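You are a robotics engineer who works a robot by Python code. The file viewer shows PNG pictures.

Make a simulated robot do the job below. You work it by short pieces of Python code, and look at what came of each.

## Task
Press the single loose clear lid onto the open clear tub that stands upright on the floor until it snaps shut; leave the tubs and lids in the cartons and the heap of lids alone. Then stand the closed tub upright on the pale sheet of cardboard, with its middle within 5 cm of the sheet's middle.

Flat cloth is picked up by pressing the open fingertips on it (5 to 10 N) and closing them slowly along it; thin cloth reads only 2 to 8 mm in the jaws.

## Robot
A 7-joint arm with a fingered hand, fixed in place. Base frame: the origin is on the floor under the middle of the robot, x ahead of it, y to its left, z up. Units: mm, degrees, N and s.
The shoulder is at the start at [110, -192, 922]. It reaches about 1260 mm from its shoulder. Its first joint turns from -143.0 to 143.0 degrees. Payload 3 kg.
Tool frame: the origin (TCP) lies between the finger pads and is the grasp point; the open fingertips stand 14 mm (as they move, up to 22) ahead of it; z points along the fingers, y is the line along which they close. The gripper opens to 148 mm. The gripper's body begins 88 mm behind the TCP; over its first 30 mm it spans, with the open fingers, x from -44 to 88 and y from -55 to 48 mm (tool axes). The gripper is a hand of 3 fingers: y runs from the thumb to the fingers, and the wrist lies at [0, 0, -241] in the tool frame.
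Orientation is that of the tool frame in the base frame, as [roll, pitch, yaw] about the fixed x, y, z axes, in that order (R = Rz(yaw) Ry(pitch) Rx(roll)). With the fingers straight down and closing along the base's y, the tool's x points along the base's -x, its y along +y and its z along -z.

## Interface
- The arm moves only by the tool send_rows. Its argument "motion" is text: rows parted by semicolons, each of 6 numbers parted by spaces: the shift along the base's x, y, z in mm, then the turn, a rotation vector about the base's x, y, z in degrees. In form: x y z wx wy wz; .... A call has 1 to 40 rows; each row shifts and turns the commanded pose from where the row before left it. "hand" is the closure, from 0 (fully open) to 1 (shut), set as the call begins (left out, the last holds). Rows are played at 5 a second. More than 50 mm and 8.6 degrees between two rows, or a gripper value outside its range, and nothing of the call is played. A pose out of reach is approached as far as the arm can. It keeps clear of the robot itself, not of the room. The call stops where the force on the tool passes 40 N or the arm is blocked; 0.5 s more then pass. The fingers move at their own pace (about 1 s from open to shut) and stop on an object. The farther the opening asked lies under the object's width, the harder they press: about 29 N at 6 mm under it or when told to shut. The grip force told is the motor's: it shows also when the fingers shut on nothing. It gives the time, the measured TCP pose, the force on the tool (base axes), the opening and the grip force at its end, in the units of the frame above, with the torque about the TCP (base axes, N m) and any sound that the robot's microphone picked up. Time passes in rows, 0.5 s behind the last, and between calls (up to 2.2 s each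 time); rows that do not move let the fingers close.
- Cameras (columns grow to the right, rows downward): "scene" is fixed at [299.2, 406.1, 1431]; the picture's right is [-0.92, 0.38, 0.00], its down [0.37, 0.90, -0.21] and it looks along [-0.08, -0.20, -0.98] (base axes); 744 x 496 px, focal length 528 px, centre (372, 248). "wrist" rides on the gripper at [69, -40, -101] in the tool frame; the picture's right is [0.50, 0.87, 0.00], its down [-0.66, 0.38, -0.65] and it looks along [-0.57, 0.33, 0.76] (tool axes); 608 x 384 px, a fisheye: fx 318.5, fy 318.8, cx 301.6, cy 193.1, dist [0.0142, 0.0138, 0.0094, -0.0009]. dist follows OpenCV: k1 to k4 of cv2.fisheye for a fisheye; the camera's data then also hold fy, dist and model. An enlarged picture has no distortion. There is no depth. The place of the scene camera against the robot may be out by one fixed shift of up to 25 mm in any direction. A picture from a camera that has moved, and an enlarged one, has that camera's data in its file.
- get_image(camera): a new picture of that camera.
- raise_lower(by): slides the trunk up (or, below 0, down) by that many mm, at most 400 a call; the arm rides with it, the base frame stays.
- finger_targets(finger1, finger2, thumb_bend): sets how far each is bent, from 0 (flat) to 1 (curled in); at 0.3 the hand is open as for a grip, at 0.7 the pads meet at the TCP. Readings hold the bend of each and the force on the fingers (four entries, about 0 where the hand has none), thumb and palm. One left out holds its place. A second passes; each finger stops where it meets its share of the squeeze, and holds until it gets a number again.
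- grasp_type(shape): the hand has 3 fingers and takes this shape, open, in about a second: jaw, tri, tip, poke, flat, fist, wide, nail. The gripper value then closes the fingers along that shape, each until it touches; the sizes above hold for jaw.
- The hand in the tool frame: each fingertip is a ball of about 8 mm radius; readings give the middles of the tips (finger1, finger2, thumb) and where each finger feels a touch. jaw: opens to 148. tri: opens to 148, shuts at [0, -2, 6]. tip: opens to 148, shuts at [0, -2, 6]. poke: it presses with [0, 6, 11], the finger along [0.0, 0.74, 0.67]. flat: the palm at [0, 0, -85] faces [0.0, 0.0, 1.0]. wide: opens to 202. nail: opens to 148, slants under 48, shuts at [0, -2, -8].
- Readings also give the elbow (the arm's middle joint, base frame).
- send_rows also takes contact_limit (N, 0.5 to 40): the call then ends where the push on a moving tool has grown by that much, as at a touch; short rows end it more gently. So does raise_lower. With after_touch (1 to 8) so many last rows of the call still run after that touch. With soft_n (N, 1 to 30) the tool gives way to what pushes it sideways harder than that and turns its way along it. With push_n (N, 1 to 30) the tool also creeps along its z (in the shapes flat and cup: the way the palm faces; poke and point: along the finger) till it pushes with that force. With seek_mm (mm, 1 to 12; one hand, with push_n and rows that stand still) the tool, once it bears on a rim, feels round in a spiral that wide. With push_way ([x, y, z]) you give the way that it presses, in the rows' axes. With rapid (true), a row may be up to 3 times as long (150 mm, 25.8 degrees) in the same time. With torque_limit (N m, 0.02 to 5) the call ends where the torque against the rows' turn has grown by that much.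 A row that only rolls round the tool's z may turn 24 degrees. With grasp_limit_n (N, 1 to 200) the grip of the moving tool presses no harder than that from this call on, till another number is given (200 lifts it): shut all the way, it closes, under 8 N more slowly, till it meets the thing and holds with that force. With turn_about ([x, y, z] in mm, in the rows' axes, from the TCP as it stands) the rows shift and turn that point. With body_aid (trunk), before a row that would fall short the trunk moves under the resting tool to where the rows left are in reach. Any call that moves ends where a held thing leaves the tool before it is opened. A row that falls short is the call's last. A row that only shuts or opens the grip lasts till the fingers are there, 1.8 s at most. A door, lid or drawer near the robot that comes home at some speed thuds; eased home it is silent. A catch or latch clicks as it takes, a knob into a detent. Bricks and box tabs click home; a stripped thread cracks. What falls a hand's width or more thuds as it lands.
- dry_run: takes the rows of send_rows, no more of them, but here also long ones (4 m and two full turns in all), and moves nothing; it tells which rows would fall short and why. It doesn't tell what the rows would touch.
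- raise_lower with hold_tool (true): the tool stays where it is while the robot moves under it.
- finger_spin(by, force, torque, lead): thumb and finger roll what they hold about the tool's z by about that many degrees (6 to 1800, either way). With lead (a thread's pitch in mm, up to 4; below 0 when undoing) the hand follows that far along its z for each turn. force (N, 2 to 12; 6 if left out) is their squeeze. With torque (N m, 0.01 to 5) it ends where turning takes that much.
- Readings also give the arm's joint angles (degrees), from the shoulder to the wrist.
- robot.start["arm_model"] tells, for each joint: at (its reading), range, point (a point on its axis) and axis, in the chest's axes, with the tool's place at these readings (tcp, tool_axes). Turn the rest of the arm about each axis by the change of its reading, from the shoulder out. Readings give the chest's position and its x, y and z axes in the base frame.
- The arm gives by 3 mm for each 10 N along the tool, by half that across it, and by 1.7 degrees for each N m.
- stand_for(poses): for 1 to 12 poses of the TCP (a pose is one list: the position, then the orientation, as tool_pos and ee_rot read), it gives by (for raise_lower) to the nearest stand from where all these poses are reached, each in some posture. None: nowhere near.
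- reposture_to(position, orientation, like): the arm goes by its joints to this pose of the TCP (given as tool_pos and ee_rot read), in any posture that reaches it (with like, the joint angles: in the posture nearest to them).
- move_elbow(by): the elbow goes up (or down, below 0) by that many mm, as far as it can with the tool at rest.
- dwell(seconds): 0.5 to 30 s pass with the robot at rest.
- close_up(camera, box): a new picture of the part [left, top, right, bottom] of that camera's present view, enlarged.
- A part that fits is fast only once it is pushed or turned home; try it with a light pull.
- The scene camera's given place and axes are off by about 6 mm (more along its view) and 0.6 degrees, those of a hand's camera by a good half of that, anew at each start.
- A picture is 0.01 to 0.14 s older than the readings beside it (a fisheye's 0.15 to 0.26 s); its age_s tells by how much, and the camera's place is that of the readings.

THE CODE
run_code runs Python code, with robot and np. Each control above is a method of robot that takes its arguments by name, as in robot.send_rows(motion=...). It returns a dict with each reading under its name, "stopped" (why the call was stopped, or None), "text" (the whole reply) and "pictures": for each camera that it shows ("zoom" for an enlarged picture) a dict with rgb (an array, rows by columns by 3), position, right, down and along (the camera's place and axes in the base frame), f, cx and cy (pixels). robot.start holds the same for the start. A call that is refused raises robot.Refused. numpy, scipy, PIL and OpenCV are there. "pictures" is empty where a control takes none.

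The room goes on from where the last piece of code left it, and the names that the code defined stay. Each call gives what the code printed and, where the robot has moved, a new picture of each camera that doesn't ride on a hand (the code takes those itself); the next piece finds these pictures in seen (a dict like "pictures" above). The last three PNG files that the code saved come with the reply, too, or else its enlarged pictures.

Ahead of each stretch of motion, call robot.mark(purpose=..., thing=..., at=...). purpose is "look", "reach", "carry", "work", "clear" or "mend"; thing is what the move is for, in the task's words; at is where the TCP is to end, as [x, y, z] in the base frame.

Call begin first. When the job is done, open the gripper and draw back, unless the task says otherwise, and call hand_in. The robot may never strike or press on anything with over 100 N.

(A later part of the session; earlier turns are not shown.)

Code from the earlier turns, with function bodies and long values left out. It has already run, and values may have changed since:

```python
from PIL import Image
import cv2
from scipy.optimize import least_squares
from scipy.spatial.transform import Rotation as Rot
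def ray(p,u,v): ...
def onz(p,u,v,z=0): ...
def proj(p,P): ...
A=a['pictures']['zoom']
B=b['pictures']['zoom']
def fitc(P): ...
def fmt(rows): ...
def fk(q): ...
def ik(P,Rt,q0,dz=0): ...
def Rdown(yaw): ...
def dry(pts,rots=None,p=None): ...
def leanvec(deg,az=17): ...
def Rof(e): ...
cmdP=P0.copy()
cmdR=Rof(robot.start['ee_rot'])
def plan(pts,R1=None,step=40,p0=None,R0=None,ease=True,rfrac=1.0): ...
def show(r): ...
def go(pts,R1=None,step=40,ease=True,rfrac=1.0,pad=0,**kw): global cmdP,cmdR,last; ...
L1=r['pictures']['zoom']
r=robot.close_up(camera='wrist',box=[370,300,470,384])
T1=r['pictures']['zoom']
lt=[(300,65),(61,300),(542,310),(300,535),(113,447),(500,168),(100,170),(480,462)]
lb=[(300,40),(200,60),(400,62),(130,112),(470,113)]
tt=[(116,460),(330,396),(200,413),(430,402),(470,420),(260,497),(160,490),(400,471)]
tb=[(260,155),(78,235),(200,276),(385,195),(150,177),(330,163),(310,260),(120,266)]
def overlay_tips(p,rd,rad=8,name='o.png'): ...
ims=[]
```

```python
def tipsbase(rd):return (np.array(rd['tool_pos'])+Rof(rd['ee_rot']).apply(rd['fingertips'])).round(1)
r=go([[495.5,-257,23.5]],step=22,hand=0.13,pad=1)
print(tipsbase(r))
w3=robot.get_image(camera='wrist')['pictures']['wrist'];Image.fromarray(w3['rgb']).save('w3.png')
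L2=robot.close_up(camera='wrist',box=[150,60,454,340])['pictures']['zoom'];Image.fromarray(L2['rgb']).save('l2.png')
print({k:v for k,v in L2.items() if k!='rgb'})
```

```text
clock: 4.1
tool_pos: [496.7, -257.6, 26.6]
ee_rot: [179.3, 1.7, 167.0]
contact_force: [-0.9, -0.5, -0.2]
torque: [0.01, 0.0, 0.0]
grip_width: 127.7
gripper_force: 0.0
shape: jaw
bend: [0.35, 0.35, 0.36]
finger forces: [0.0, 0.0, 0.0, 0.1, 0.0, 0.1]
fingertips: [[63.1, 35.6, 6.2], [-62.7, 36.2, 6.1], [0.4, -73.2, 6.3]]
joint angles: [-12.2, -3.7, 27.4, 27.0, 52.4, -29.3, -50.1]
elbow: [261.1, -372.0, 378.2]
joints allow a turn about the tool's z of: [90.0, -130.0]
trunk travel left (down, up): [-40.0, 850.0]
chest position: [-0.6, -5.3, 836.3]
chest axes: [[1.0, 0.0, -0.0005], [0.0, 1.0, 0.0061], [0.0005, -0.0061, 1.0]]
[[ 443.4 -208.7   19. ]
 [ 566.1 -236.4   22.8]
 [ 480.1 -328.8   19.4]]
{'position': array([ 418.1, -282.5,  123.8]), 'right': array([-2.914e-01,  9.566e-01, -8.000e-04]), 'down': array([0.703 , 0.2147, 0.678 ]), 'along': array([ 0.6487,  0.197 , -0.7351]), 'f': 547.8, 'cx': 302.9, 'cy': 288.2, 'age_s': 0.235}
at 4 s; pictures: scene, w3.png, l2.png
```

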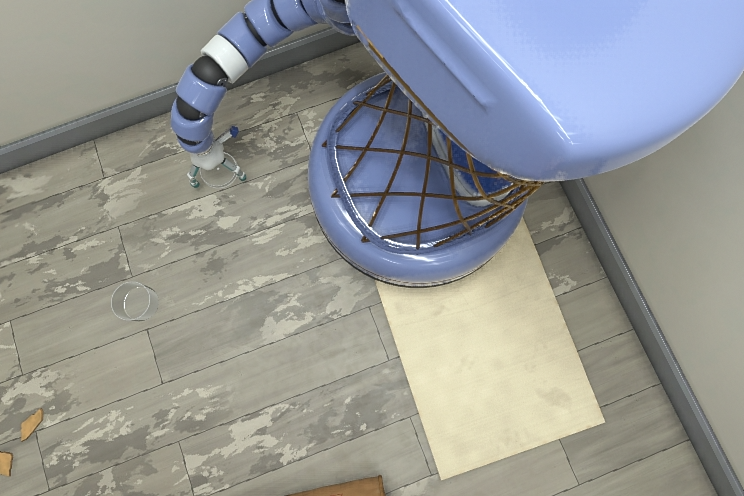

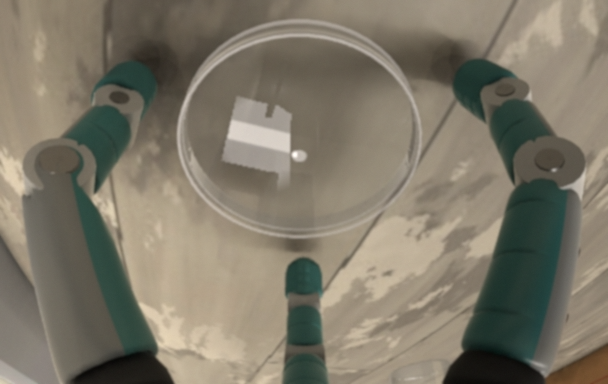

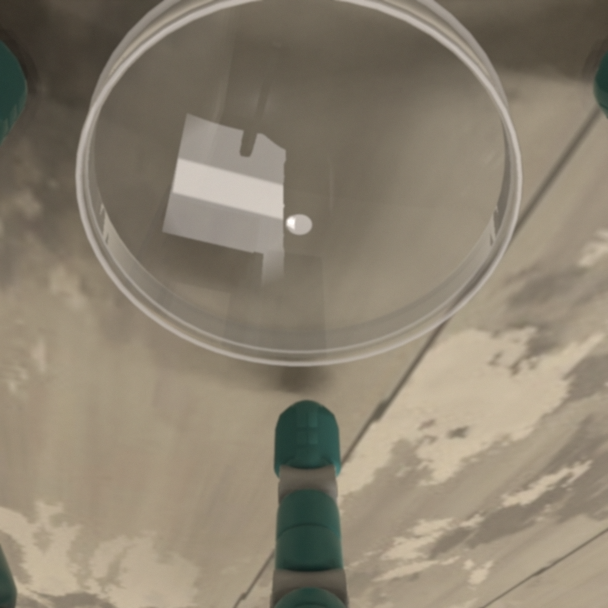

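```python
lt=[(80,175),(519,185),(300,363),(130,294),(450,316),(140,47),(460,50)]
for z in (12,13,14,15,16):print(z,fitc([onz(L2,*q,z) for q in lt]),onz(L2,299,224,z).round(1),onz(L1,301.5,345,z).round(1))
def dry2(pts,rots=None):return dry(pts,rots,p=cmdP)
for add in (0,0.6,1.0):
  for z in (60,57,54,51,48,45):
    s=dry2([[495.5,-257,14],[495.5,-257,110],[816,24,130],[816,24,z]],[leanvec(add),(0,0,0),(0,0,0),(0,0,0)])
    if 'every' not in s: print(add,z,s[:300]);break
```

```text
12 (array([ 496.7, -259.3,   53.5]), np.float64(0.49)) [ 496.1 -259.8   12. ] [ 495.6 -256.9   12. ]
13 (array([ 496. , -259.5,   53.1]), np.float64(0.48)) [ 495.4 -260.1   13. ] [ 495.2 -257.1   13. ]
14 (array([ 495.3, -259.7,   52.6]), np.float64(0.48)) [ 494.7 -260.3   14. ] [ 494.7 -257.2   14. ]
15 (array([ 494.6, -259.9,   52.1]), np.float64(0.47)) [ 494.  -260.5   15. ] [ 494.3 -257.3   15. ]
16 (array([ 493.9, -260.1,   51.6]), np.float64(0.47)) [ 493.3 -260.7   16. ] [ 493.9 -257.5   16. ]
0 54 would fall short: row 4 (row 4: the arm can't take that pose from this posture; short by 5.0 mm and 0.0 degrees; no clear posture reaches the last pose from here; it does with the tool turned by [15.0, -3.0, 0.0] degrees about the base axes; with body_aid the robot looks for a place from which the r
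0.6 48 would fall short: row 4 (row 4: the arm can't take that pose from this posture; short by 7.0 mm and 0.0 degrees; no clear posture reaches the last pose from here; it does with the tool turned by [15.0, -3.0, 1.0] degrees about the base axes; with body_aid the robot looks for a place from which the r
1.0 45 would fall short: row 4 (row 4: the arm can't take that pose from this posture; short by 6.0 mm and 0.0 degrees; no clear posture reaches the last pose from here; it does with the tool turned by [15.0, -3.0, 1.0] degrees about the base axes; with body_aid the robot looks for a place from which the r
at 4 s; pictures: scene
```

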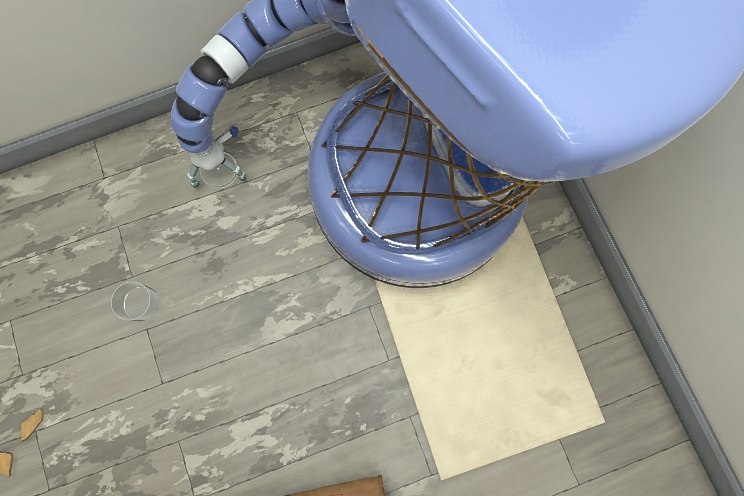

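```python
def send(rows,**kw):
    global cmdP,cmdR,last
    rows=np.array(rows,float)
    r=robot.send_rows(motion=fmt(rows),**kw);last=r
    if r['stopped'] is None:
        cmdP=cmdP+rows[:,:3].sum(0)
        for x in rows: cmdR=Rot.from_rotvec(x[3:],degrees=True)*cmdR
    else:
        cmdP=np.array(r['tool_pos']);cmdR=Rof(r['ee_rot'])
    print(r['text']);return r
lv=leanvec(0.25)
rows=[[-0.7,-1.2,-3.5,*lv],[-0.7,-1.2,-3,*lv]]+[[0,0,-1,0,0,0]]*6+[[0,0,1.5,0,0,0]]
r=send(rows,contact_limit=2.5,after_touch=1)
print(tipsbase(r))
w3=robot.get_image(camera='wrist')['pictures']['wrist'];Image.fromarray(w3['rgb']).save('w3.png')
```

```text
clock: 6.9
tool_pos: [494.2, -260.0, 17.1]
ee_rot: [178.8, 2.2, 166.9]
contact_force: [0.4, 0.4, -0.8]
torque: [0.03, 0.0, 0.0]
grip_width: 128.4
gripper_force: 0.0
shape: jaw
bend: [0.35, 0.35, 0.35]
finger forces: [0.1, 0.1, 0.0, 0.0, 0.0, 0.0]
fingertips: [[63.1, 35.6, 6.2], [-61.6, 35.9, 6.1], [-0.1, -72.4, 6.0]]
joint angles: [-12.8, -4.0, 27.2, 26.7, 52.0, -28.5, -50.7]
elbow: [254.7, -373.0, 374.0]
joints allow a turn about the tool's z of: [90.0, -130.0]
a touch in row 8; it went on from row 9
trunk travel left (down, up): [-38.0, 852.0]
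chest position: [-0.6, -5.3, 836.3]
chest axes: [[1.0, 0.0, -0.0005], [0.0, 1.0, 0.0062], [0.0005, -0.0062, 1.0]]
[[ 441.1 -211.     9.2]
 [ 562.5 -238.9   14.1]
 [ 478.2 -330.5    9.6]]
at 7 s; pictures: scene, w3.png
```

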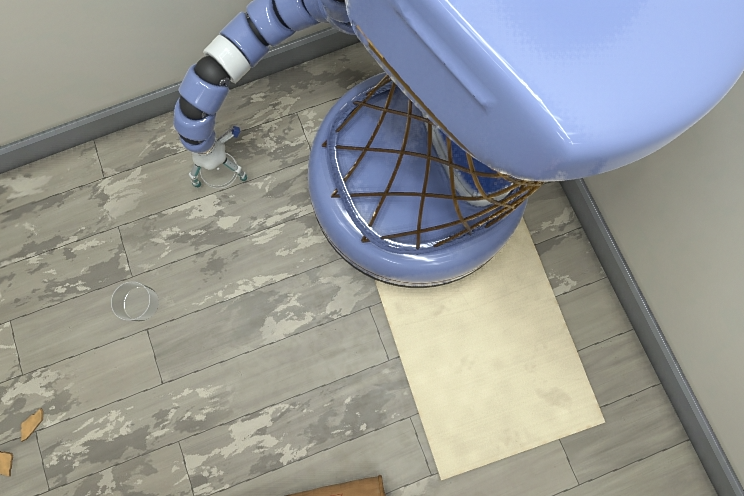

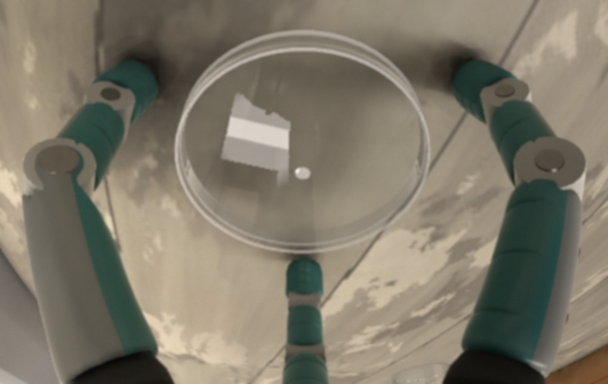

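```python
cmdP=np.array(last['tool_pos']);cmdR=Rof(last['ee_rot'])
r=send([[0.3,0,-0.5,0,0,0],[0.3,0,-0.6,0,0,0]]+[[0]*6]*4,hand=1.0,grasp_limit_n=18)
print(tipsbase(r))
w4=robot.get_image(camera='wrist')['pictures']['wrist'];Image.fromarray(w4['rgb']).save('w4.png')
L3=robot.close_up(camera='wrist',box=[140,20,464,300])['pictures']['zoom'];Image.fromarray(L3['rgb']).save('l3.png')
rd_grip=r
```

```text
clock: 9.2
tool_pos: [495.2, -259.2, 16.7]
ee_rot: [178.8, 2.1, 167.0]
contact_force: [0.2, 0.1, 1.6]
mean force: [-0.11, 0.09, 1.8]
torque: [-0.06, 0.05, -0.02]
grip_width: 97.4
gripper_force: 17.9
shape: jaw
bend: [0.44, 0.44, 0.43]
finger forces: [16.4, 16.2, 0.0, 0.1, 14.9, 0.1]
fingertips: [[48.9, 26.4, 6.3], [-49.4, 28.0, 6.3], [-0.1, -58.7, 5.0]]
touch: [[44.4, 25.0, 5.5], [-45.1, 25.4, 6.5], [-0.3, -54.7, 5.7]]
joint angles: [-13.0, -4.0, 27.1, 26.6, 51.8, -28.6, -50.6]
elbow: [254.6, -370.5, 370.5]
joints allow a turn about the tool's z of: [90.0, -130.0]
trunk travel left (down, up): [-38.0, 852.0]
chest position: [-0.6, -5.3, 836.3]
chest axes: [[1.0, 0.0, -0.0005], [0.0, 1.0, 0.0061], [0.0005, -0.0061, 1.0]]
[[ 453.8 -222.4    9.2]
 [ 549.8 -242.9   12.8]
 [ 482.3 -316.4   10.5]]
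at 9 s; pictures: scene, w4.png, l3.png
```

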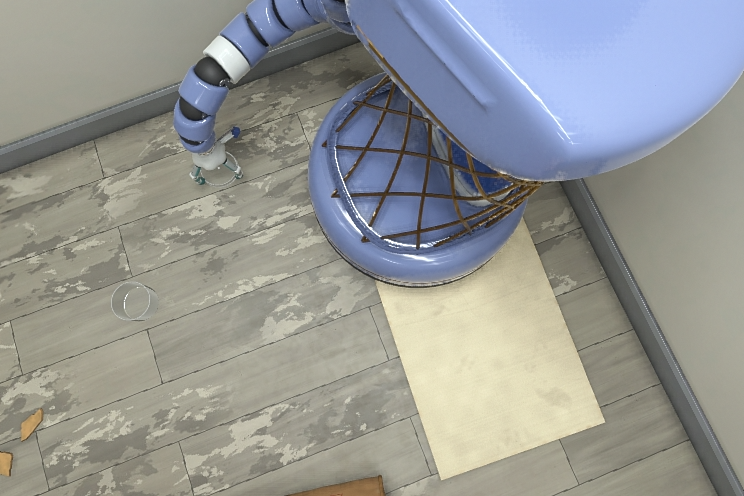

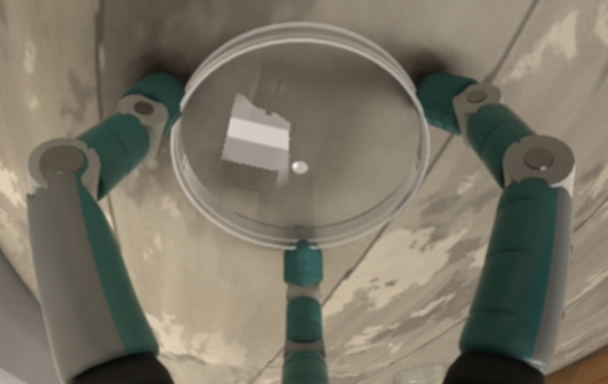

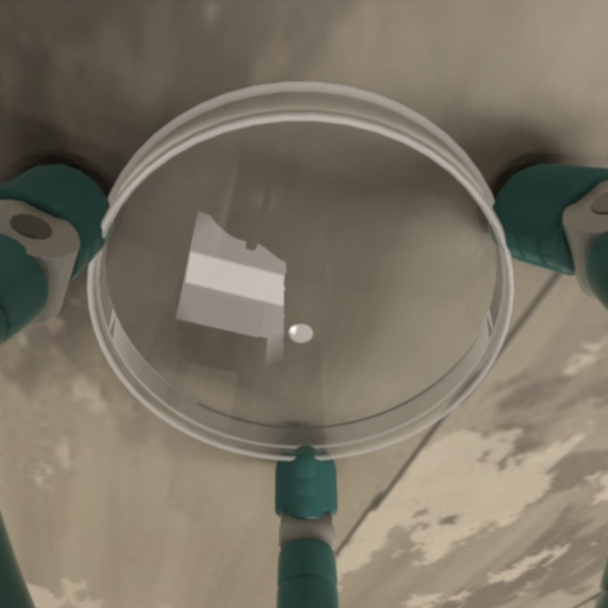

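```python
cmdP=np.array(last['tool_pos'])
pts=[[497,-257.5,45],[560,-202,105],[740,-43,122],[813,22,103]]
print(robot.dry_run(motion=fmt(plan(pts,step=36)))['text'])
robot.mark(purpose='carry',thing='the clear lid, onto the open tub',at=[813,22,82])
r=go(pts,step=36,pad=2)
w5=robot.get_image(camera='wrist')['pictures']['wrist'];Image.fromarray(w5['rgb']).save('w5.png')
L4=robot.close_up(camera='wrist',box=[150,0,454,270])['pictures']['zoom'];Image.fromarray(L4['rgb']).save('l4.png')
rd_hover=r
print({k:v for k,v in L4.items() if k!='rgb'})
```

```text
every row is in reach
fingertips at the last pose, as now bent (base frame): [[771.0, 59.0, 94.0], [868.0, 38.0, 98.0], [800.0, -36.0, 95.0]]
clock: 12.9
tool_pos: [812.1, 19.7, 102.5]
ee_rot: [178.8, 1.9, 167.0]
contact_force: [-0.4, 0.0, -0.3]
mean force: [0.76, -0.01, -1.28]
torque: [0.04, 0.0, 0.02]
grip_width: 96.7
gripper_force: 18.1
shape: jaw
bend: [0.44, 0.44, 0.43]
finger forces: [15.7, 16.9, 0.0, 0.1, 15.1, 0.1]
fingertips: [[47.7, 26.8, 6.0], [-49.7, 27.2, 5.9], [-0.1, -58.7, 5.0]]
touch: [[44.1, 24.9, 6.1], [-45.4, 25.6, 6.2], [-0.6, -55.7, 5.6]]
joint angles: [-41.5, 17.8, 15.5, 5.8, 18.0, -26.3, -64.0]
elbow: [559.2, -35.8, 479.6]
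joints allow a turn about the tool's z of: [240.0, -110.0]
trunk travel left (down, up): [-38.0, 852.0]
chest position: [1.3, -3.2, 837.8]
chest axes: [[1.0, 0.0002, -0.0015], [-0.0002, 1.0, 0.0052], [0.0015, -0.0052, 1.0]]
{'position': array([732. ,  -4.4, 200.1]), 'right': array([-0.2929,  0.9561,  0.0022]), 'down': array([0.6976, 0.2122, 0.6843]), 'along': array([ 0.6538,  0.2019, -0.7292]), 'f': 516.7, 'cx': 302.9, 'cy': 428.2, 'age_s': 0.228}
at 13 s; pictures: scene, w5.png, l4.png
```

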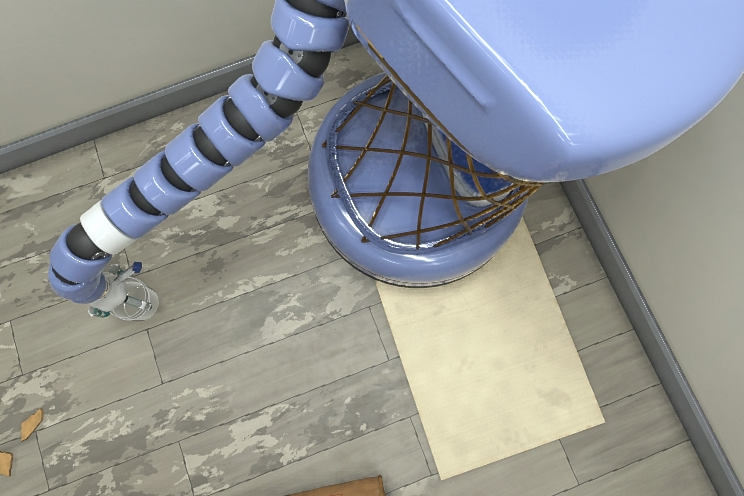

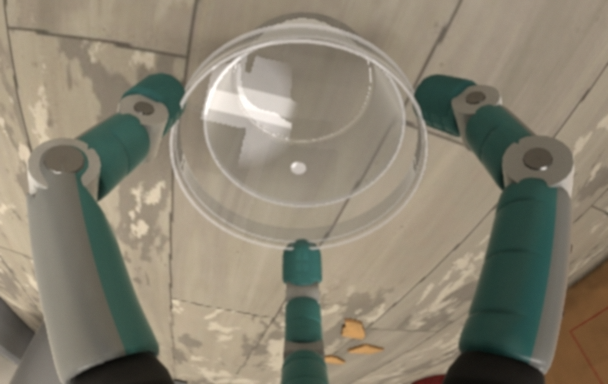

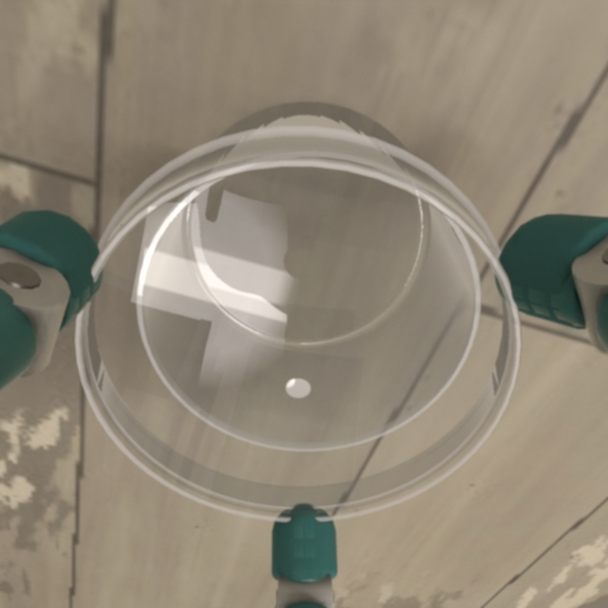

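```python
from scipy.ndimage import map_coordinates,gaussian_filter
def circ(c,rad,tilt=(0,0),th=None):
    th=np.linspace(0,2*np.pi,120,endpoint=False) if th is None else th
    return np.array(c)+Rot.from_rotvec([tilt[0],tilt[1],0],degrees=True).apply(np.c_[rad*np.cos(th),rad*np.sin(th),0*th])
def ridge(p,c,rad,tilt=(0,0),th=None,win=5,sig=1.5,minr=1.0):
    g=p['rgb'].astype(float);g=g[...,2]*.6+g[...,1]*.4
    d=gaussian_filter(g,sig)-gaussian_filter(g,sig*2.5)
    uv=proj(p,circ(c,rad,tilt,th));uv2=proj(p,circ(c,rad+.5,tilt,th))
    th_=np.linspace(0,2*np.pi,120,endpoint=False) if th is None else th
    tg=proj(p,circ(c,rad,tilt,th_+.01))-uv;n=np.c_[tg[:,1],-tg[:,0]];n/=np.linalg.norm(n,axis=1)[:,None]
    s=np.arange(-win,win+.01,.2);out=[]
    for q,nn in zip(uv,n):
        xy=q+np.outer(s,nn);v=map_coordinates(d,[xy[:,1],xy[:,0]],order=3,mode='nearest');i=v.argmax()
        if 0<i<len(s)-1 and v[i]>minr: out.append(xy[i])
    return np.array(out)
def resid(p,uv,c,rad,tilt=(0,0)):
    n=Rot.from_rotvec([tilt[0],tilt[1],0],degrees=True).apply([0,0,1.]);o=np.array(p['position'])
    D=np.array([ray(p,*q) for q in uv]);t=((np.array(c)-o)@n)/(D@n)
    return np.linalg.norm(o+D*t[:,None]-c,axis=1)-rad
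def fit_z(p,uv,z,x0):
    r=least_squares(lambda x:resid(p,uv,[x[0],x[1],z],x[2]),x0,loss='soft_l1',f_scale=.15);return r.x,np.median(np.abs(r.fun))
def fit_r(p,uv,rad,x0,tilt=False):
    if tilt: r=least_squares(lambda x:resid(p,uv,x[:3],rad,x[3:]),[*x0,0,0],loss='soft_l1',f_scale=.15)
    else: r=least_squares(lambda x:resid(p,uv,x,rad),x0,loss='soft_l1',f_scale=.15)
    return r.x,np.median(np.abs(r.fun))
np.set_printoptions(precision=2,suppress=True)
u=ridge(A,[500.5,-255,14.5],51,win=3);print('lid top',fit_z(A,u,14,[500,-255,51]))
u=ridge(A,[500.5,-255.3,0],52.6,win=3,th=np.radians(np.arange(70,190,3)));print('lid bot',fit_z(A,u,1,[500,-255,51]))
u=ridge(B,[817.8,23.8,65],50,win=4);print('tub top',fit_z(B,u,65,[817,24,50]))
def draw(p,sets,name,s=2):
    im=cv2.resize(p['rgb'],None,fx=s,fy=s,interpolation=cv2.INTER_CUBIC)
    for uv,col in sets:
        for q in uv: cv2.circle(im,(int(round((q[0]+.5)*s-.5)),int(round((q[1]+.5)*s-.5))),1,col,-1)
    Image.fromarray(im).save(name)
lt=np.array([(300,161),(80,340),(517,340),(150,201),(450,201),(150,470),(450,468),(260,515),(345,515)],float)
tt=np.array([(140,305),(478,300),(305,448),(200,415),(420,412),(165,230),(455,225)],float)
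xl,_=fit_r(L4,lt,51,[812,19,100],True);xt,_=fit_r(L4,tt,50,[812,19,65]);print(xl,xt)
ul=ridge(L4,xl[:3],51,xl[3:],win=4,sig=1.8);ut=ridge(L4,xt,50,win=4,th=np.radians(np.arange(-110,145,2.5)))
print('lid',fit_r(L4,ul,51,xl[:3],True),fit_r(L4,ul,51,xl[:3]));print('tub',fit_r(L4,ut,50,xt),fit_r(L4,ut,50,xt,True))
draw(L4,[(ul,(255,0,0)),(ut,(0,0,255))],'f.png')
```

```text
lid top (array([ 500.76, -255.86,   51.22]), np.float64(0.05689142304287742))
lid bot (array([ 500.86, -256.01,   53.43]), np.float64(0.035486562772003793))
tub top (array([818.32,  23.31,  49.6 ]), np.float64(0.05779672348251097))
[806.82  17.79 101.78   0.37  -1.6 ] [813.94  22.97  66.02]
lid (array([806.32,  17.46, 103.07,   0.48,  -1.17]), np.float64(0.1363520940210563)) (array([807.12,  17.8 , 103.35]), np.float64(0.0840812546305898))
tub (array([813.8 ,  22.55,  66.5 ]), np.float64(0.04157923903280647)) (array([813.75,  22.63,  66.49,  -0.2 ,  -0.11]), np.float64(0.0320281567986207))
at 13 s; pictures: f.png
```

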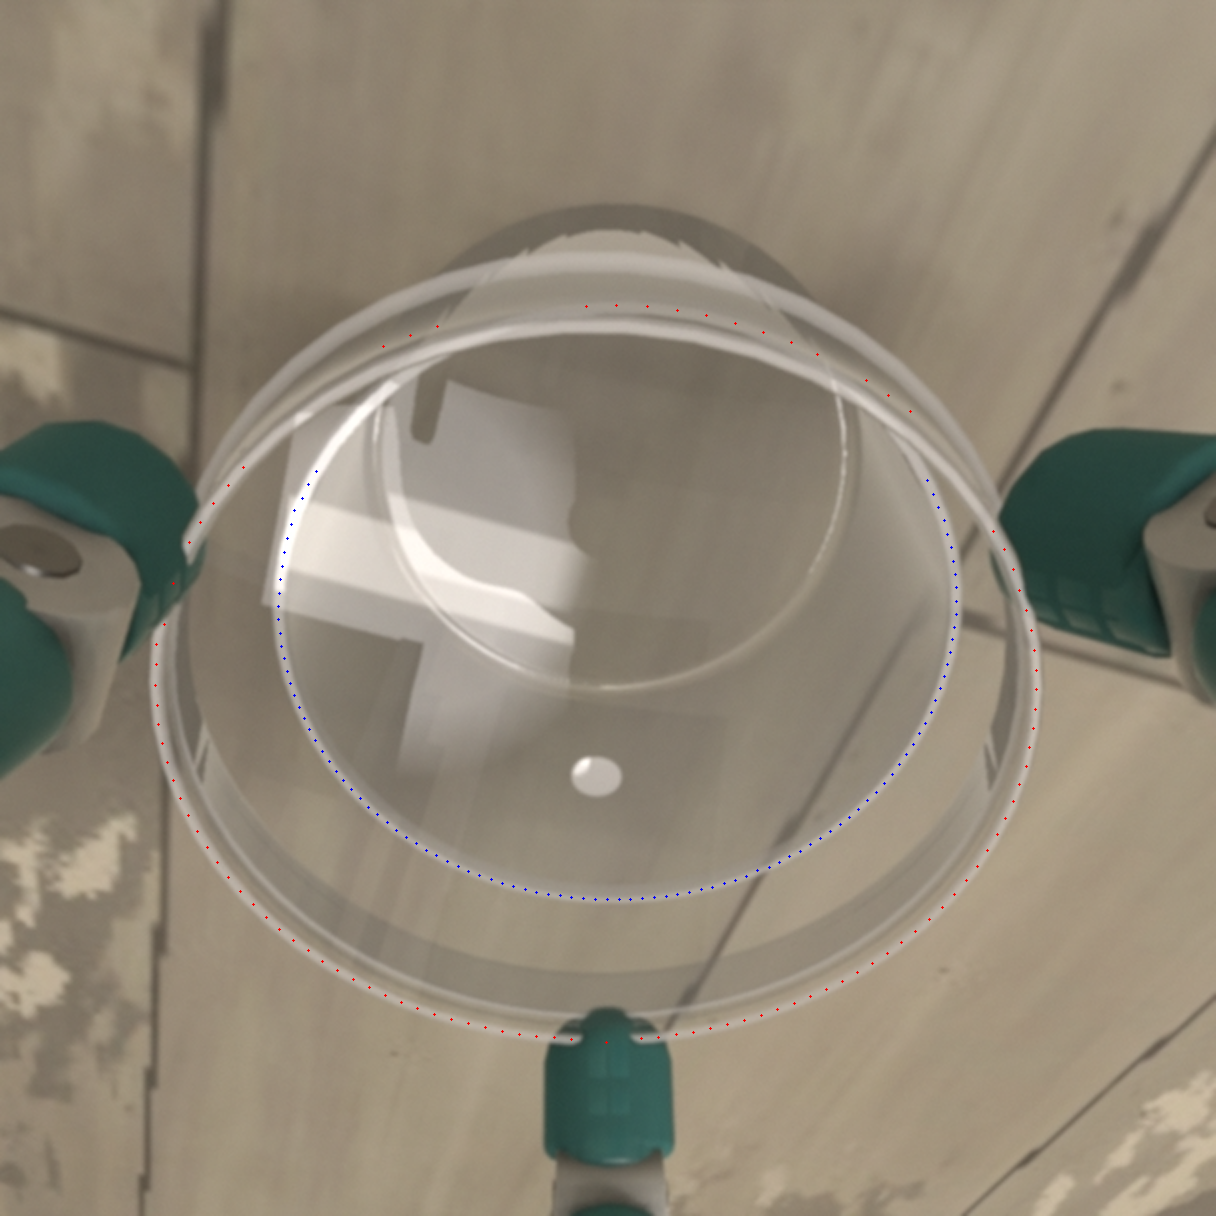

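```python
def fitlid(p,x0,rad=51.2,win=3,sig=2.0,it=3):
    x=np.array(x0,float)
    for i in range(it):
        u=ridge(p,x[:3],rad,x[3:],win=win,sig=sig)
        x,e=fit_r(p,u,rad,x[:3],True)
    return x,e,u
lt=np.array([(300,163),(300,163),(77.5,340),(518,340),(150,203),(450,203),(150,470),(450,466),(260,516),(345,517)],float)
xl,_=fit_r(L4,lt,51.2,[812,19,100],True);print(xl)
xl,e,ul=fitlid(L4,xl);print('lid hover',xl,e,len(ul),'level fit',fit_r(L4,ul,51.2,xl[:3]))
print('dot',onz(L4,298,387.7,xl[2]))
xt,e=fit_r(L4,ut,49.6,xt);print('tub',xt,e)
ub=ridge(L4,[xt[0],xt[1],3],45,win=10,th=np.radians(np.arange(-80,40,2.5)));print('tub bottom',fit_z(L4,ub,3,[813,22,45]))
lt3=np.array([(302,117),(91,280),(510,280),(160,160),(440,160),(160,410),(440,411),(260,455),(345,456)],float)
x3,_=fit_r(L3,lt3,51.2,[495,-259,15],True);x3,e,u3=fitlid(L3,x3);print('lid floor',x3,e,'level',fit_r(L3,u3,51.2,x3[:3]),onz(L3,301,332.5,x3[2]))
for x,rd in((x3,rd_grip),(xl,rd_hover)):print('in tool',Rof(rd['ee_rot']).inv().apply(x[:3]-rd['tool_pos']))
draw(L4,[(ul,(255,0,0)),(ub,(0,0,255)),(proj(L4,circ(xt,49.6)),(0,255,0)),(proj(L4,circ(xl[:3]-[0,0,13],53.4)),(255,255,0))],'f.png')
```

```text
[807.87  17.46 102.63   1.45   0.34]
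lid hover [807.91  17.8  102.75   0.28   0.15] 0.02107968270925653 113 level fit (array([807.89,  17.95, 102.69]), np.float64(0.08036261837698078))
dot [806.85  17.51 102.75]
tub [813.15  22.33  67.57] 0.041244805420916464
tub bottom (array([817.61,  22.96,  42.46]), np.float64(0.1707638445453874))
lid floor [ 491.14 -262.67   15.29   -0.27    0.15] 0.04331716067753533 level (array([ 491.19, -262.76,   15.16]), np.float64(0.08407498244373102)) [ 489.98 -262.96   15.29]
in tool [ 3.22 -4.31  1.2 ]
in tool [ 3.64 -2.79 -0.43]
at 13 s; pictures: f.png
```

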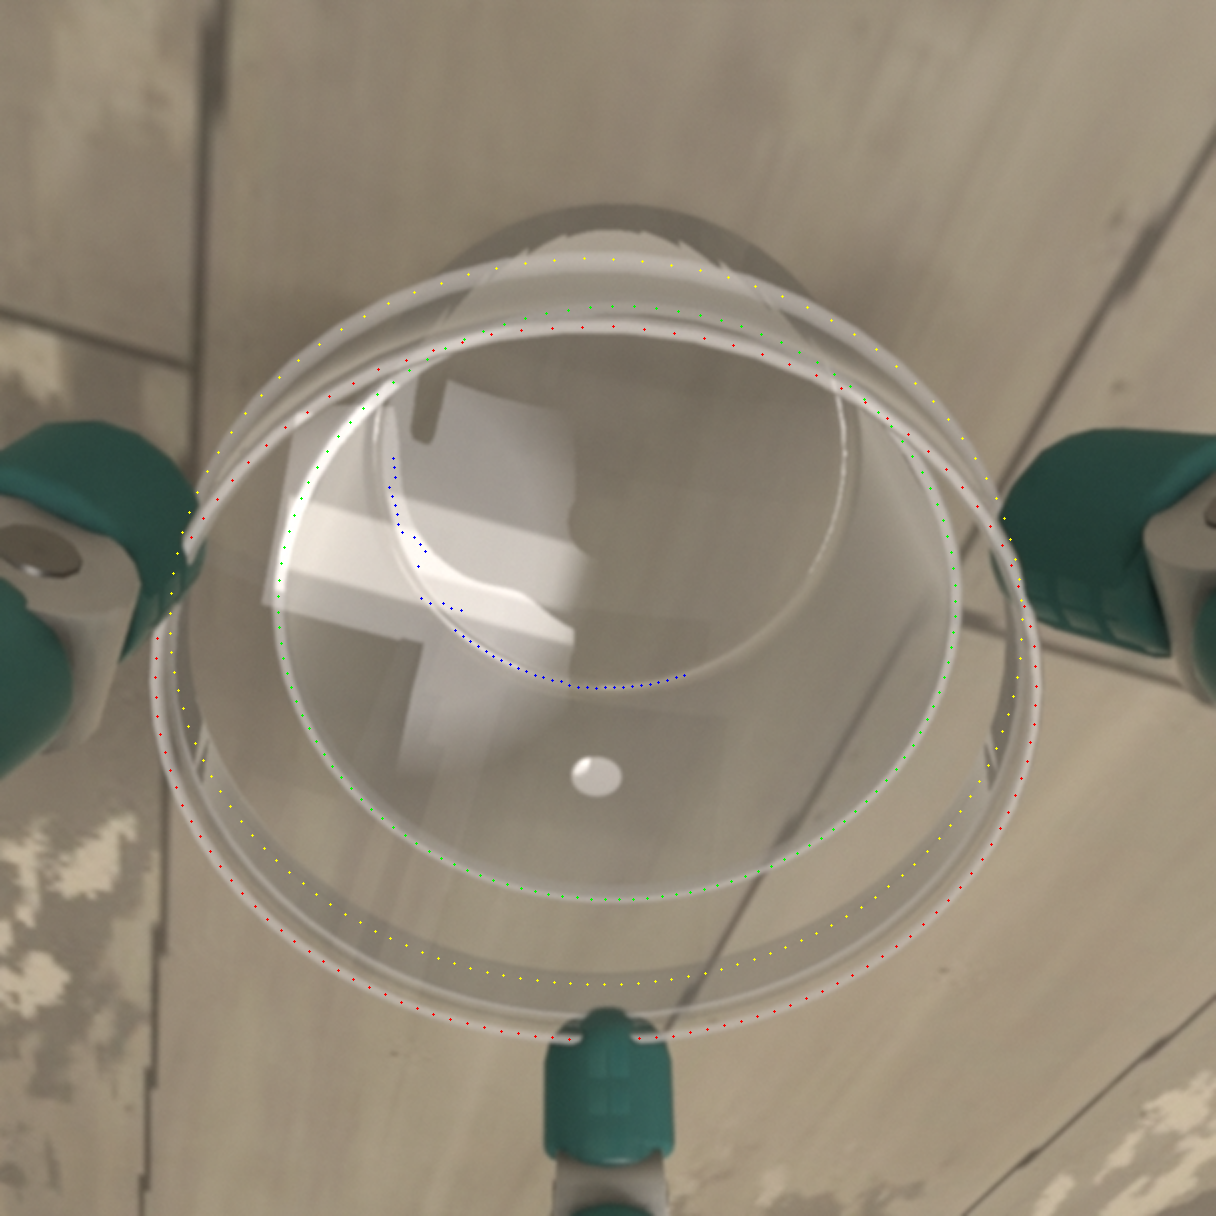

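```python
r=send([[2.6,2.3,-6,0,0,0],[2.0,1.7,-6,0,0,0],[0.6,0.5,-4,0,0,0],[0]*6,[0]*6])
def meas(prev_l,prev_t,name='f.png',th=np.radians(np.arange(-110,145,2.5))):
    p=robot.close_up(camera='wrist',box=[150,0,454,270])['pictures']['zoom']
    # lid: start from the same place in the picture as before
    xl_,_=fit_r(p,ul,51.2,prev_l[:3],True)
    xl_,e,u1=fitlid(p,xl_,win=4)
    x=np.array(prev_t,float)
    for win in (8,4,3):
        u2=ridge(p,x,49.6,win=win,th=th);x,e2=fit_r(p,u2,49.6,x)
    print('lid',xl_,e,'tub',x,e2,'diff',x-xl_[:3])
    draw(p,[(u1,(255,0,0)),(u2,(0,0,255))],name)
    return p,xl_,x
L5,xl5,xt5=meas(xl+[5,4.5,-16,0,0],xt)
```

```text
clock: 14.1
tool_pos: [817.6, 26.0, 86.1]
ee_rot: [178.8, 2.2, 166.9]
contact_force: [1.6, 0.9, 0.2]
mean force: [-0.33, 0.44, -0.47]
torque: [0.0, -0.02, -0.04]
grip_width: 96.6
gripper_force: 18.1
shape: jaw
bend: [0.44, 0.44, 0.43]
finger forces: [16.6, 17.1, 0.0, 0.0, 16.3, 0.0]
fingertips: [[47.7, 26.8, 6.0], [-49.8, 27.6, 5.9], [-0.1, -58.7, 5.0]]
touch: [[44.5, 24.7, 5.5], [-45.6, 25.9, 6.1], [0.5, -53.6, 6.5]]
joint angles: [-38.3, 20.1, 12.9, 2.2, 13.1, -23.2, -65.6]
elbow: [577.2, -23.5, 497.4]
joints allow a turn about the tool's z of: [240.0, -110.0]
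trunk travel left (down, up): [-38.0, 852.0]
chest position: [1.3, -3.2, 837.8]
chest axes: [[1.0, 0.0001, -0.0016], [-0.0001, 1.0, 0.0052], [0.0016, -0.0052, 1.0]]
lid [813.57  23.08  85.06   0.17  -0.06] 0.025224926101614642 tub [812.3   21.69  66.23] 0.026752780447363733 diff [ -1.27  -1.39 -18.83]
at 14 s; pictures: scene, f.png
```

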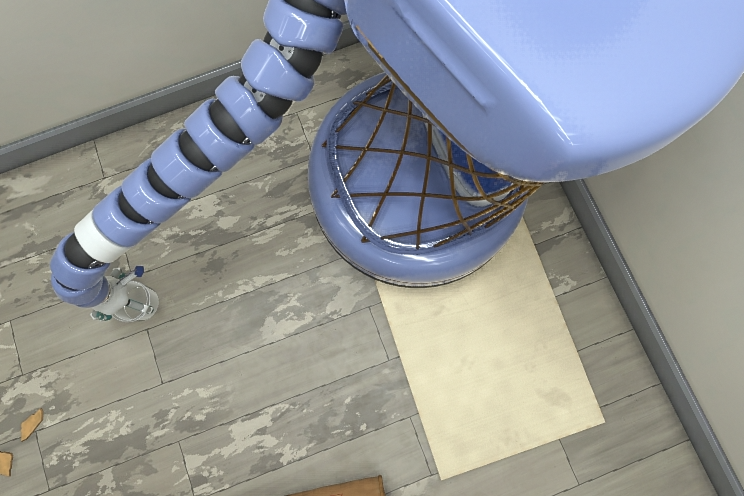

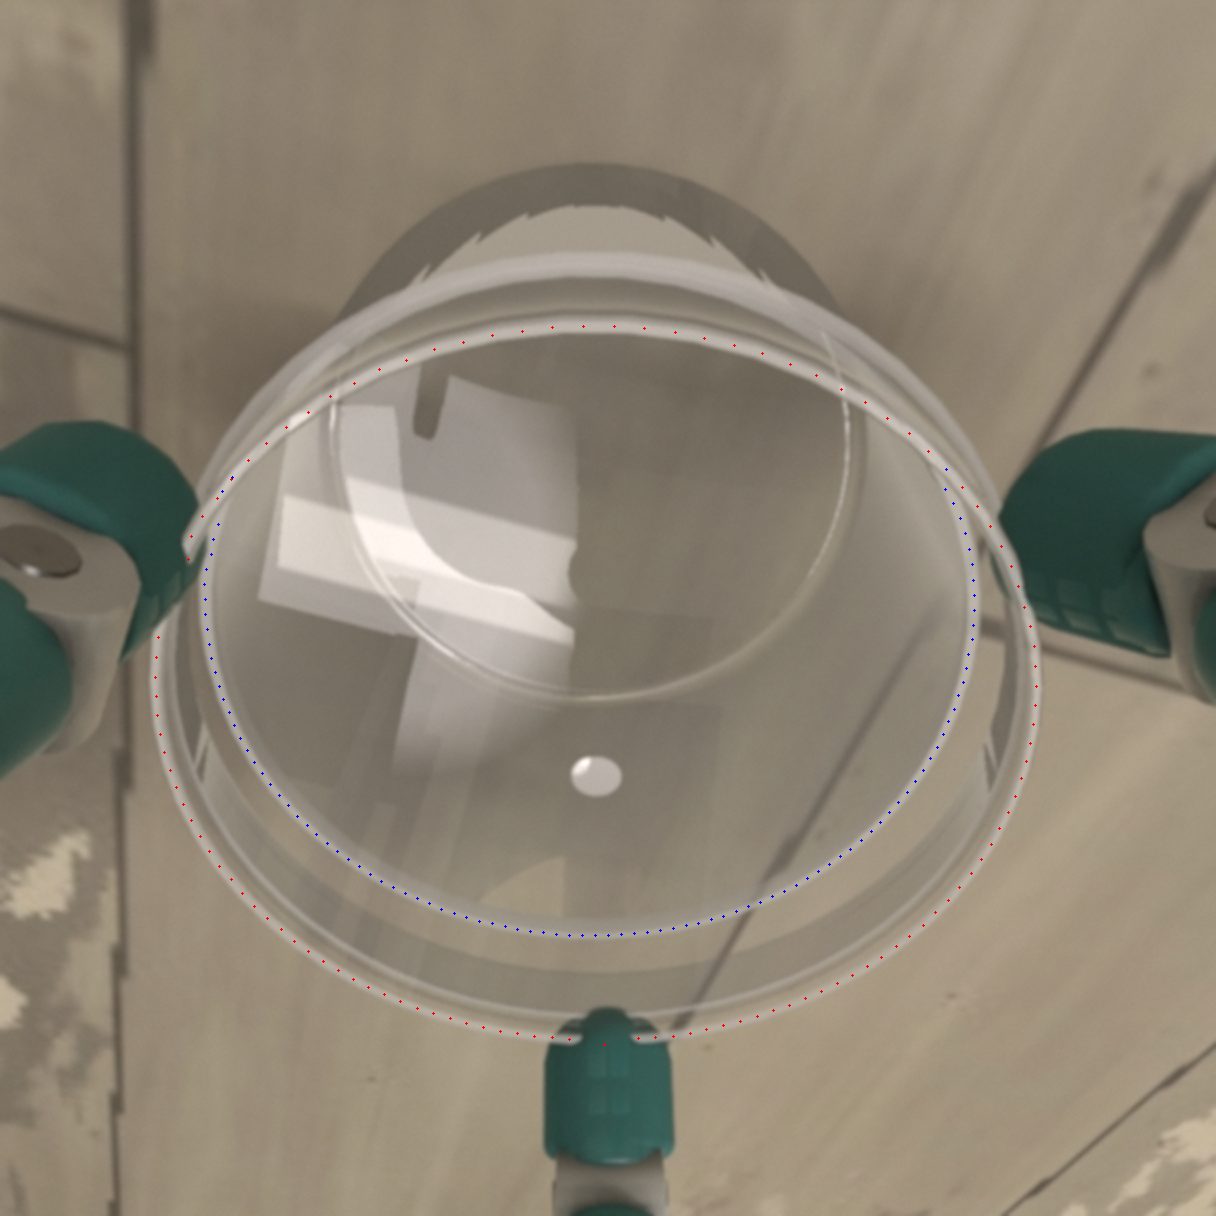

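```python
for d in (22,26,29,32,35): print(d,robot.dry_run(motion=f'-1.2 -1.2 -{d} 0 0 0')['text'][:130].split('\n')[0])
rows=[[-0.7,-0.7,-1.5,0,0,0],[-0.5,-0.6,-1.5,0,0,0]]+[[0,0,-1.5,0,0,0]]*10
r=send(rows,contact_limit=4)
L6,xl6,xt6=meas(xl5+[-1,-1,r['tool_pos'][2]-86,0,0],xt5,th=np.radians(np.arange(-70,105,2.5)))
```

```text
22 every row is in reach
26 every row is in reach
29 every row is in reach
32 every row is in reach
35 every row is in reach
clock: 17.2
tool_pos: [815.6, 24.5, 70.4]
ee_rot: [178.7, 2.2, 167.0]
contact_force: [-1.1, 0.3, 0.0]
torque: [-0.04, 0.04, 0.03]
grip_width: 96.7
gripper_force: 18.2
shape: jaw
bend: [0.44, 0.44, 0.44]
finger forces: [17.0, 17.0, 0.0, 0.1, 16.3, 0.0]
fingertips: [[49.3, 26.7, 6.1], [-49.8, 27.6, 5.9], [-0.1, -58.7, 5.0]]
touch: [[43.8, 24.8, 5.4], [-46.3, 26.4, 5.8], [-0.3, -53.9, 5.8]]
joint angles: [-32.1, 20.9, 9.1, 0.7, 8.8, -21.5, -64.6]
elbow: [586.3, -21.7, 497.2]
joints allow a turn about the tool's z of: [230.0, -110.0]
trunk travel left (down, up): [-40.0, 850.0]
chest position: [1.3, -3.2, 837.8]
chest axes: [[1.0, 0.0, -0.0016], [0.0, 1.0, 0.0052], [0.0016, -0.0052, 1.0]]
heard: snap
stopped in row 12: the force on the tool changed by as much as was asked; the commanded pose now lies on the row's line, as far along as the tool got
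lid [812.89  21.15  70.21  -0.18   0.1 ] 0.029154671988798952 tub [812.17  20.83  67.93] 0.06654072312885972 diff [-0.72 -0.32 -2.28]
at 17 s; pictures: scene, f.png
```

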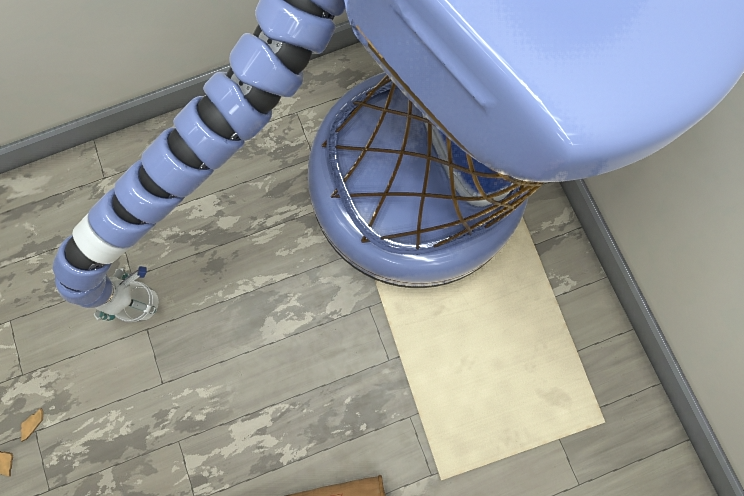

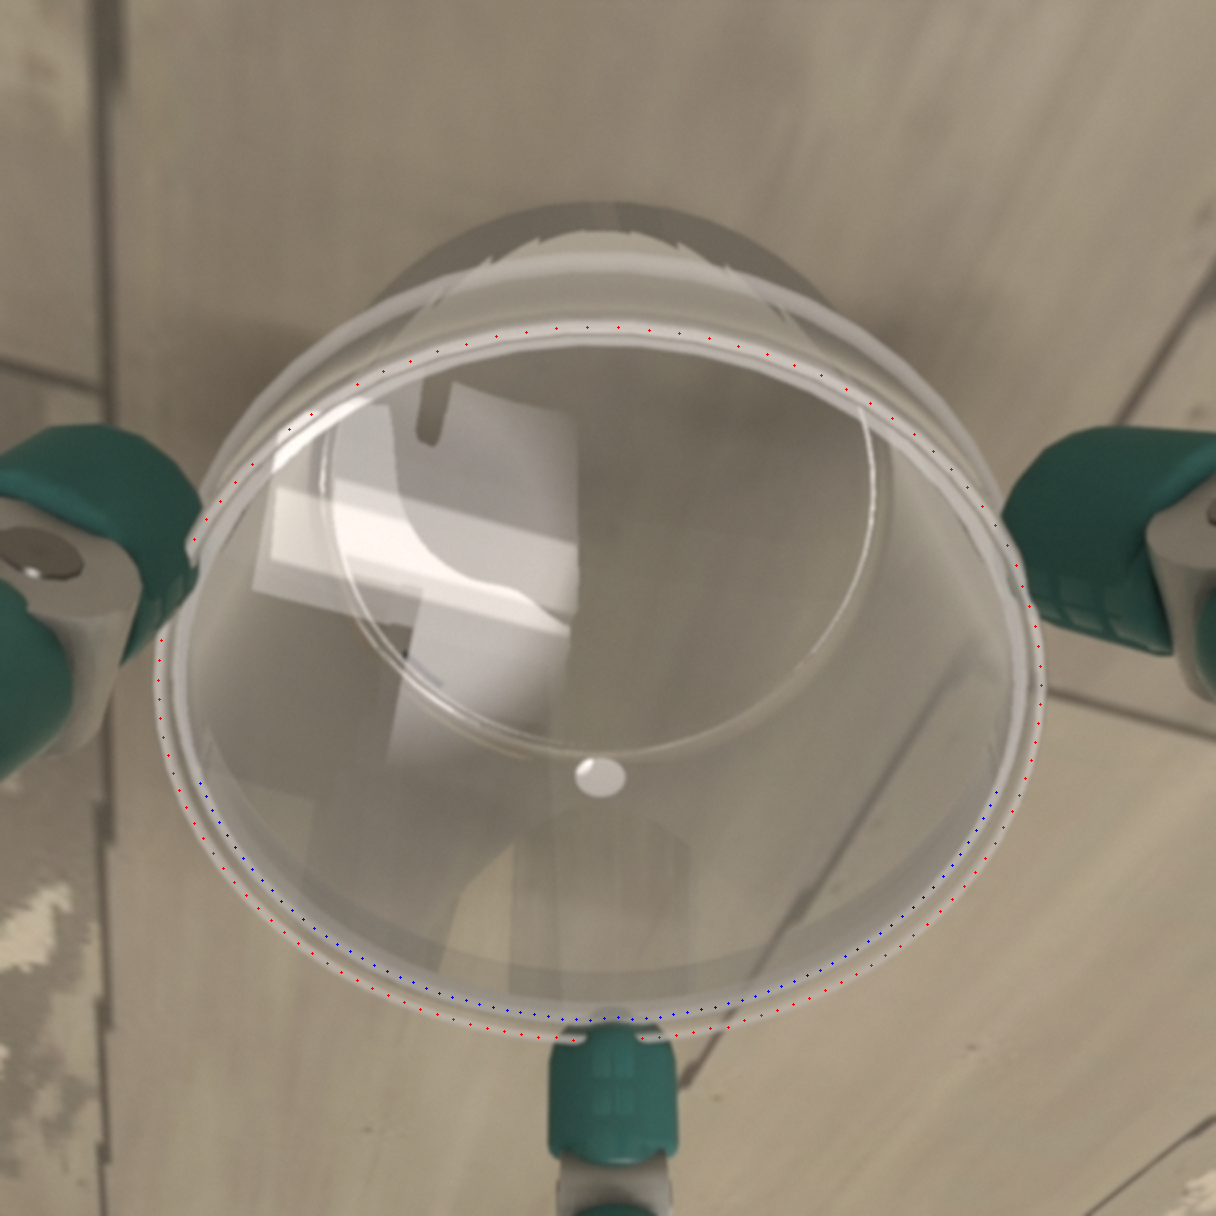

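```python
robot.mark(purpose='work',thing='press the lid home on the tub',at=[815.6,24.5,69])
r=send([[0,0,-1,0,0,0]]*4+[[0]*6]*2)
L7,xl7,xt7=meas(xl6,xt6,th=np.radians(np.arange(-70,105,2.5)))
```

```text
clock: 18.4
tool_pos: [817.5, 24.0, 69.5]
ee_rot: [178.8, 2.2, 167.1]
contact_force: [-2.0, -0.7, 7.9]
mean force: [-2.39, -0.73, 7.78]
torque: [-0.07, 0.09, 0.01]
grip_width: 96.6
gripper_force: 18.0
shape: jaw
bend: [0.44, 0.44, 0.44]
finger forces: [17.0, 15.5, 0.0, 0.0, 16.8, 0.1]
fingertips: [[49.3, 26.7, 6.1], [-49.8, 27.6, 5.9], [-0.1, -58.7, 5.0]]
touch: [[44.9, 24.9, 6.3], [-45.0, 26.7, 5.6], [0.1, -54.5, 5.4]]
joint angles: [-30.6, 21.0, 8.1, 0.6, 7.8, -21.4, -64.1]
elbow: [590.8, -26.2, 498.9]
joints allow a turn about the tool's z of: [230.0, -110.0]
trunk travel left (down, up): [-40.0, 850.0]
chest position: [0.9, -3.3, 837.9]
chest axes: [[1.0, 0.0, -0.0011], [0.0, 1.0, 0.0052], [0.0011, -0.0052, 1.0]]
lid [812.84  21.53  69.71  -0.3    0.25] 0.03048175579732515 tub [811.87  21.06  67.5 ] 0.07161771398548211 diff [-0.97 -0.46 -2.21]
at 18 s; pictures: scene, f.png
```

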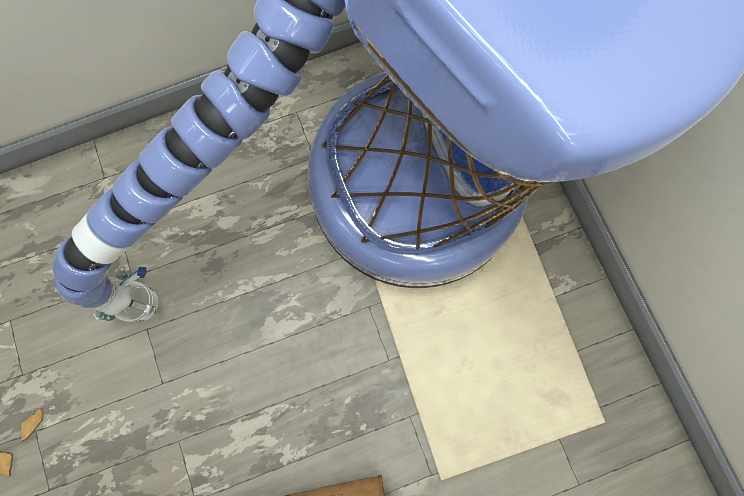

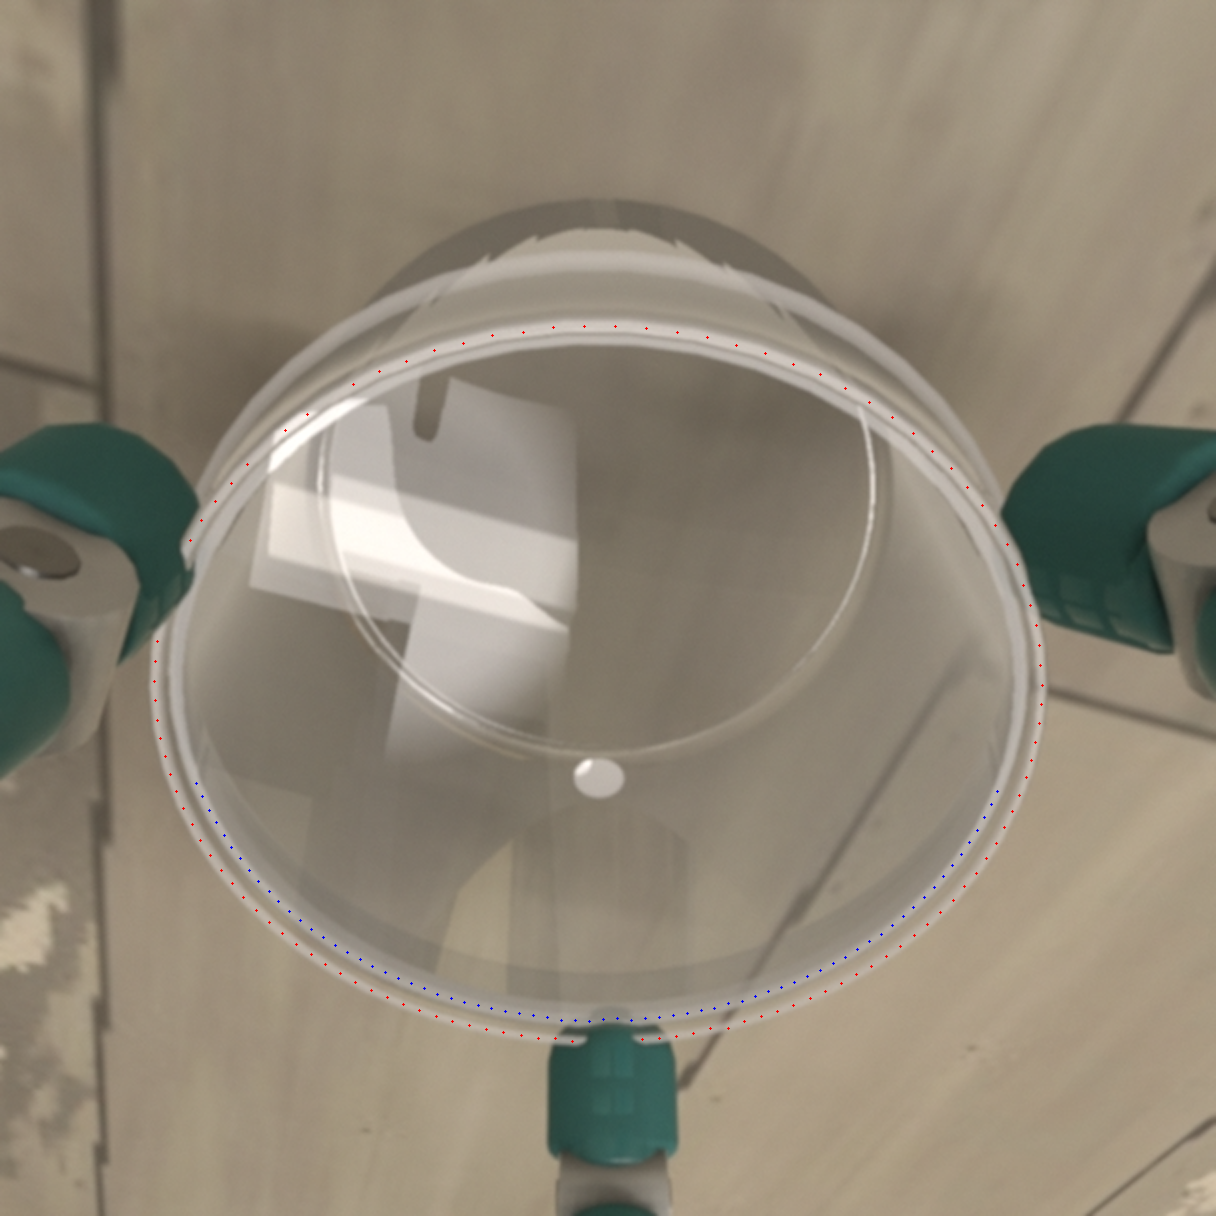

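```python
print(cmdP)
def dryp(pts,turns,p=None):
    return dry(pts,[(0,0,t) for t in turns],p=cmdP)
for T in (0,80,135,170,185,-137):
    for path in ([[816,24,100],[650,250,160],[380,440,170],[130,480,150],[0,450,110],[0,450,71]],
                 [[816,24,100],[650,300,160],[380,520,170],[130,540,150],[0,470,110],[0,450,71]]):
        print(T,dryp(path,[0,T*.3,T*.35,T*.25,T*.1,0])[:260])
```

```text
[815.6  24.5  66.4]
0 every row is in reach
0 every row is in reach
80 every row is in reach
80 every row is in reach
135 every row is in reach
135 every row is in reach
170 every row is in reach
170 every row is in reach
185 every row is in reach
185 every row is in reach
-137 every row is in reach
-137 every row is in reach
at 18 s; pictures: scene
```

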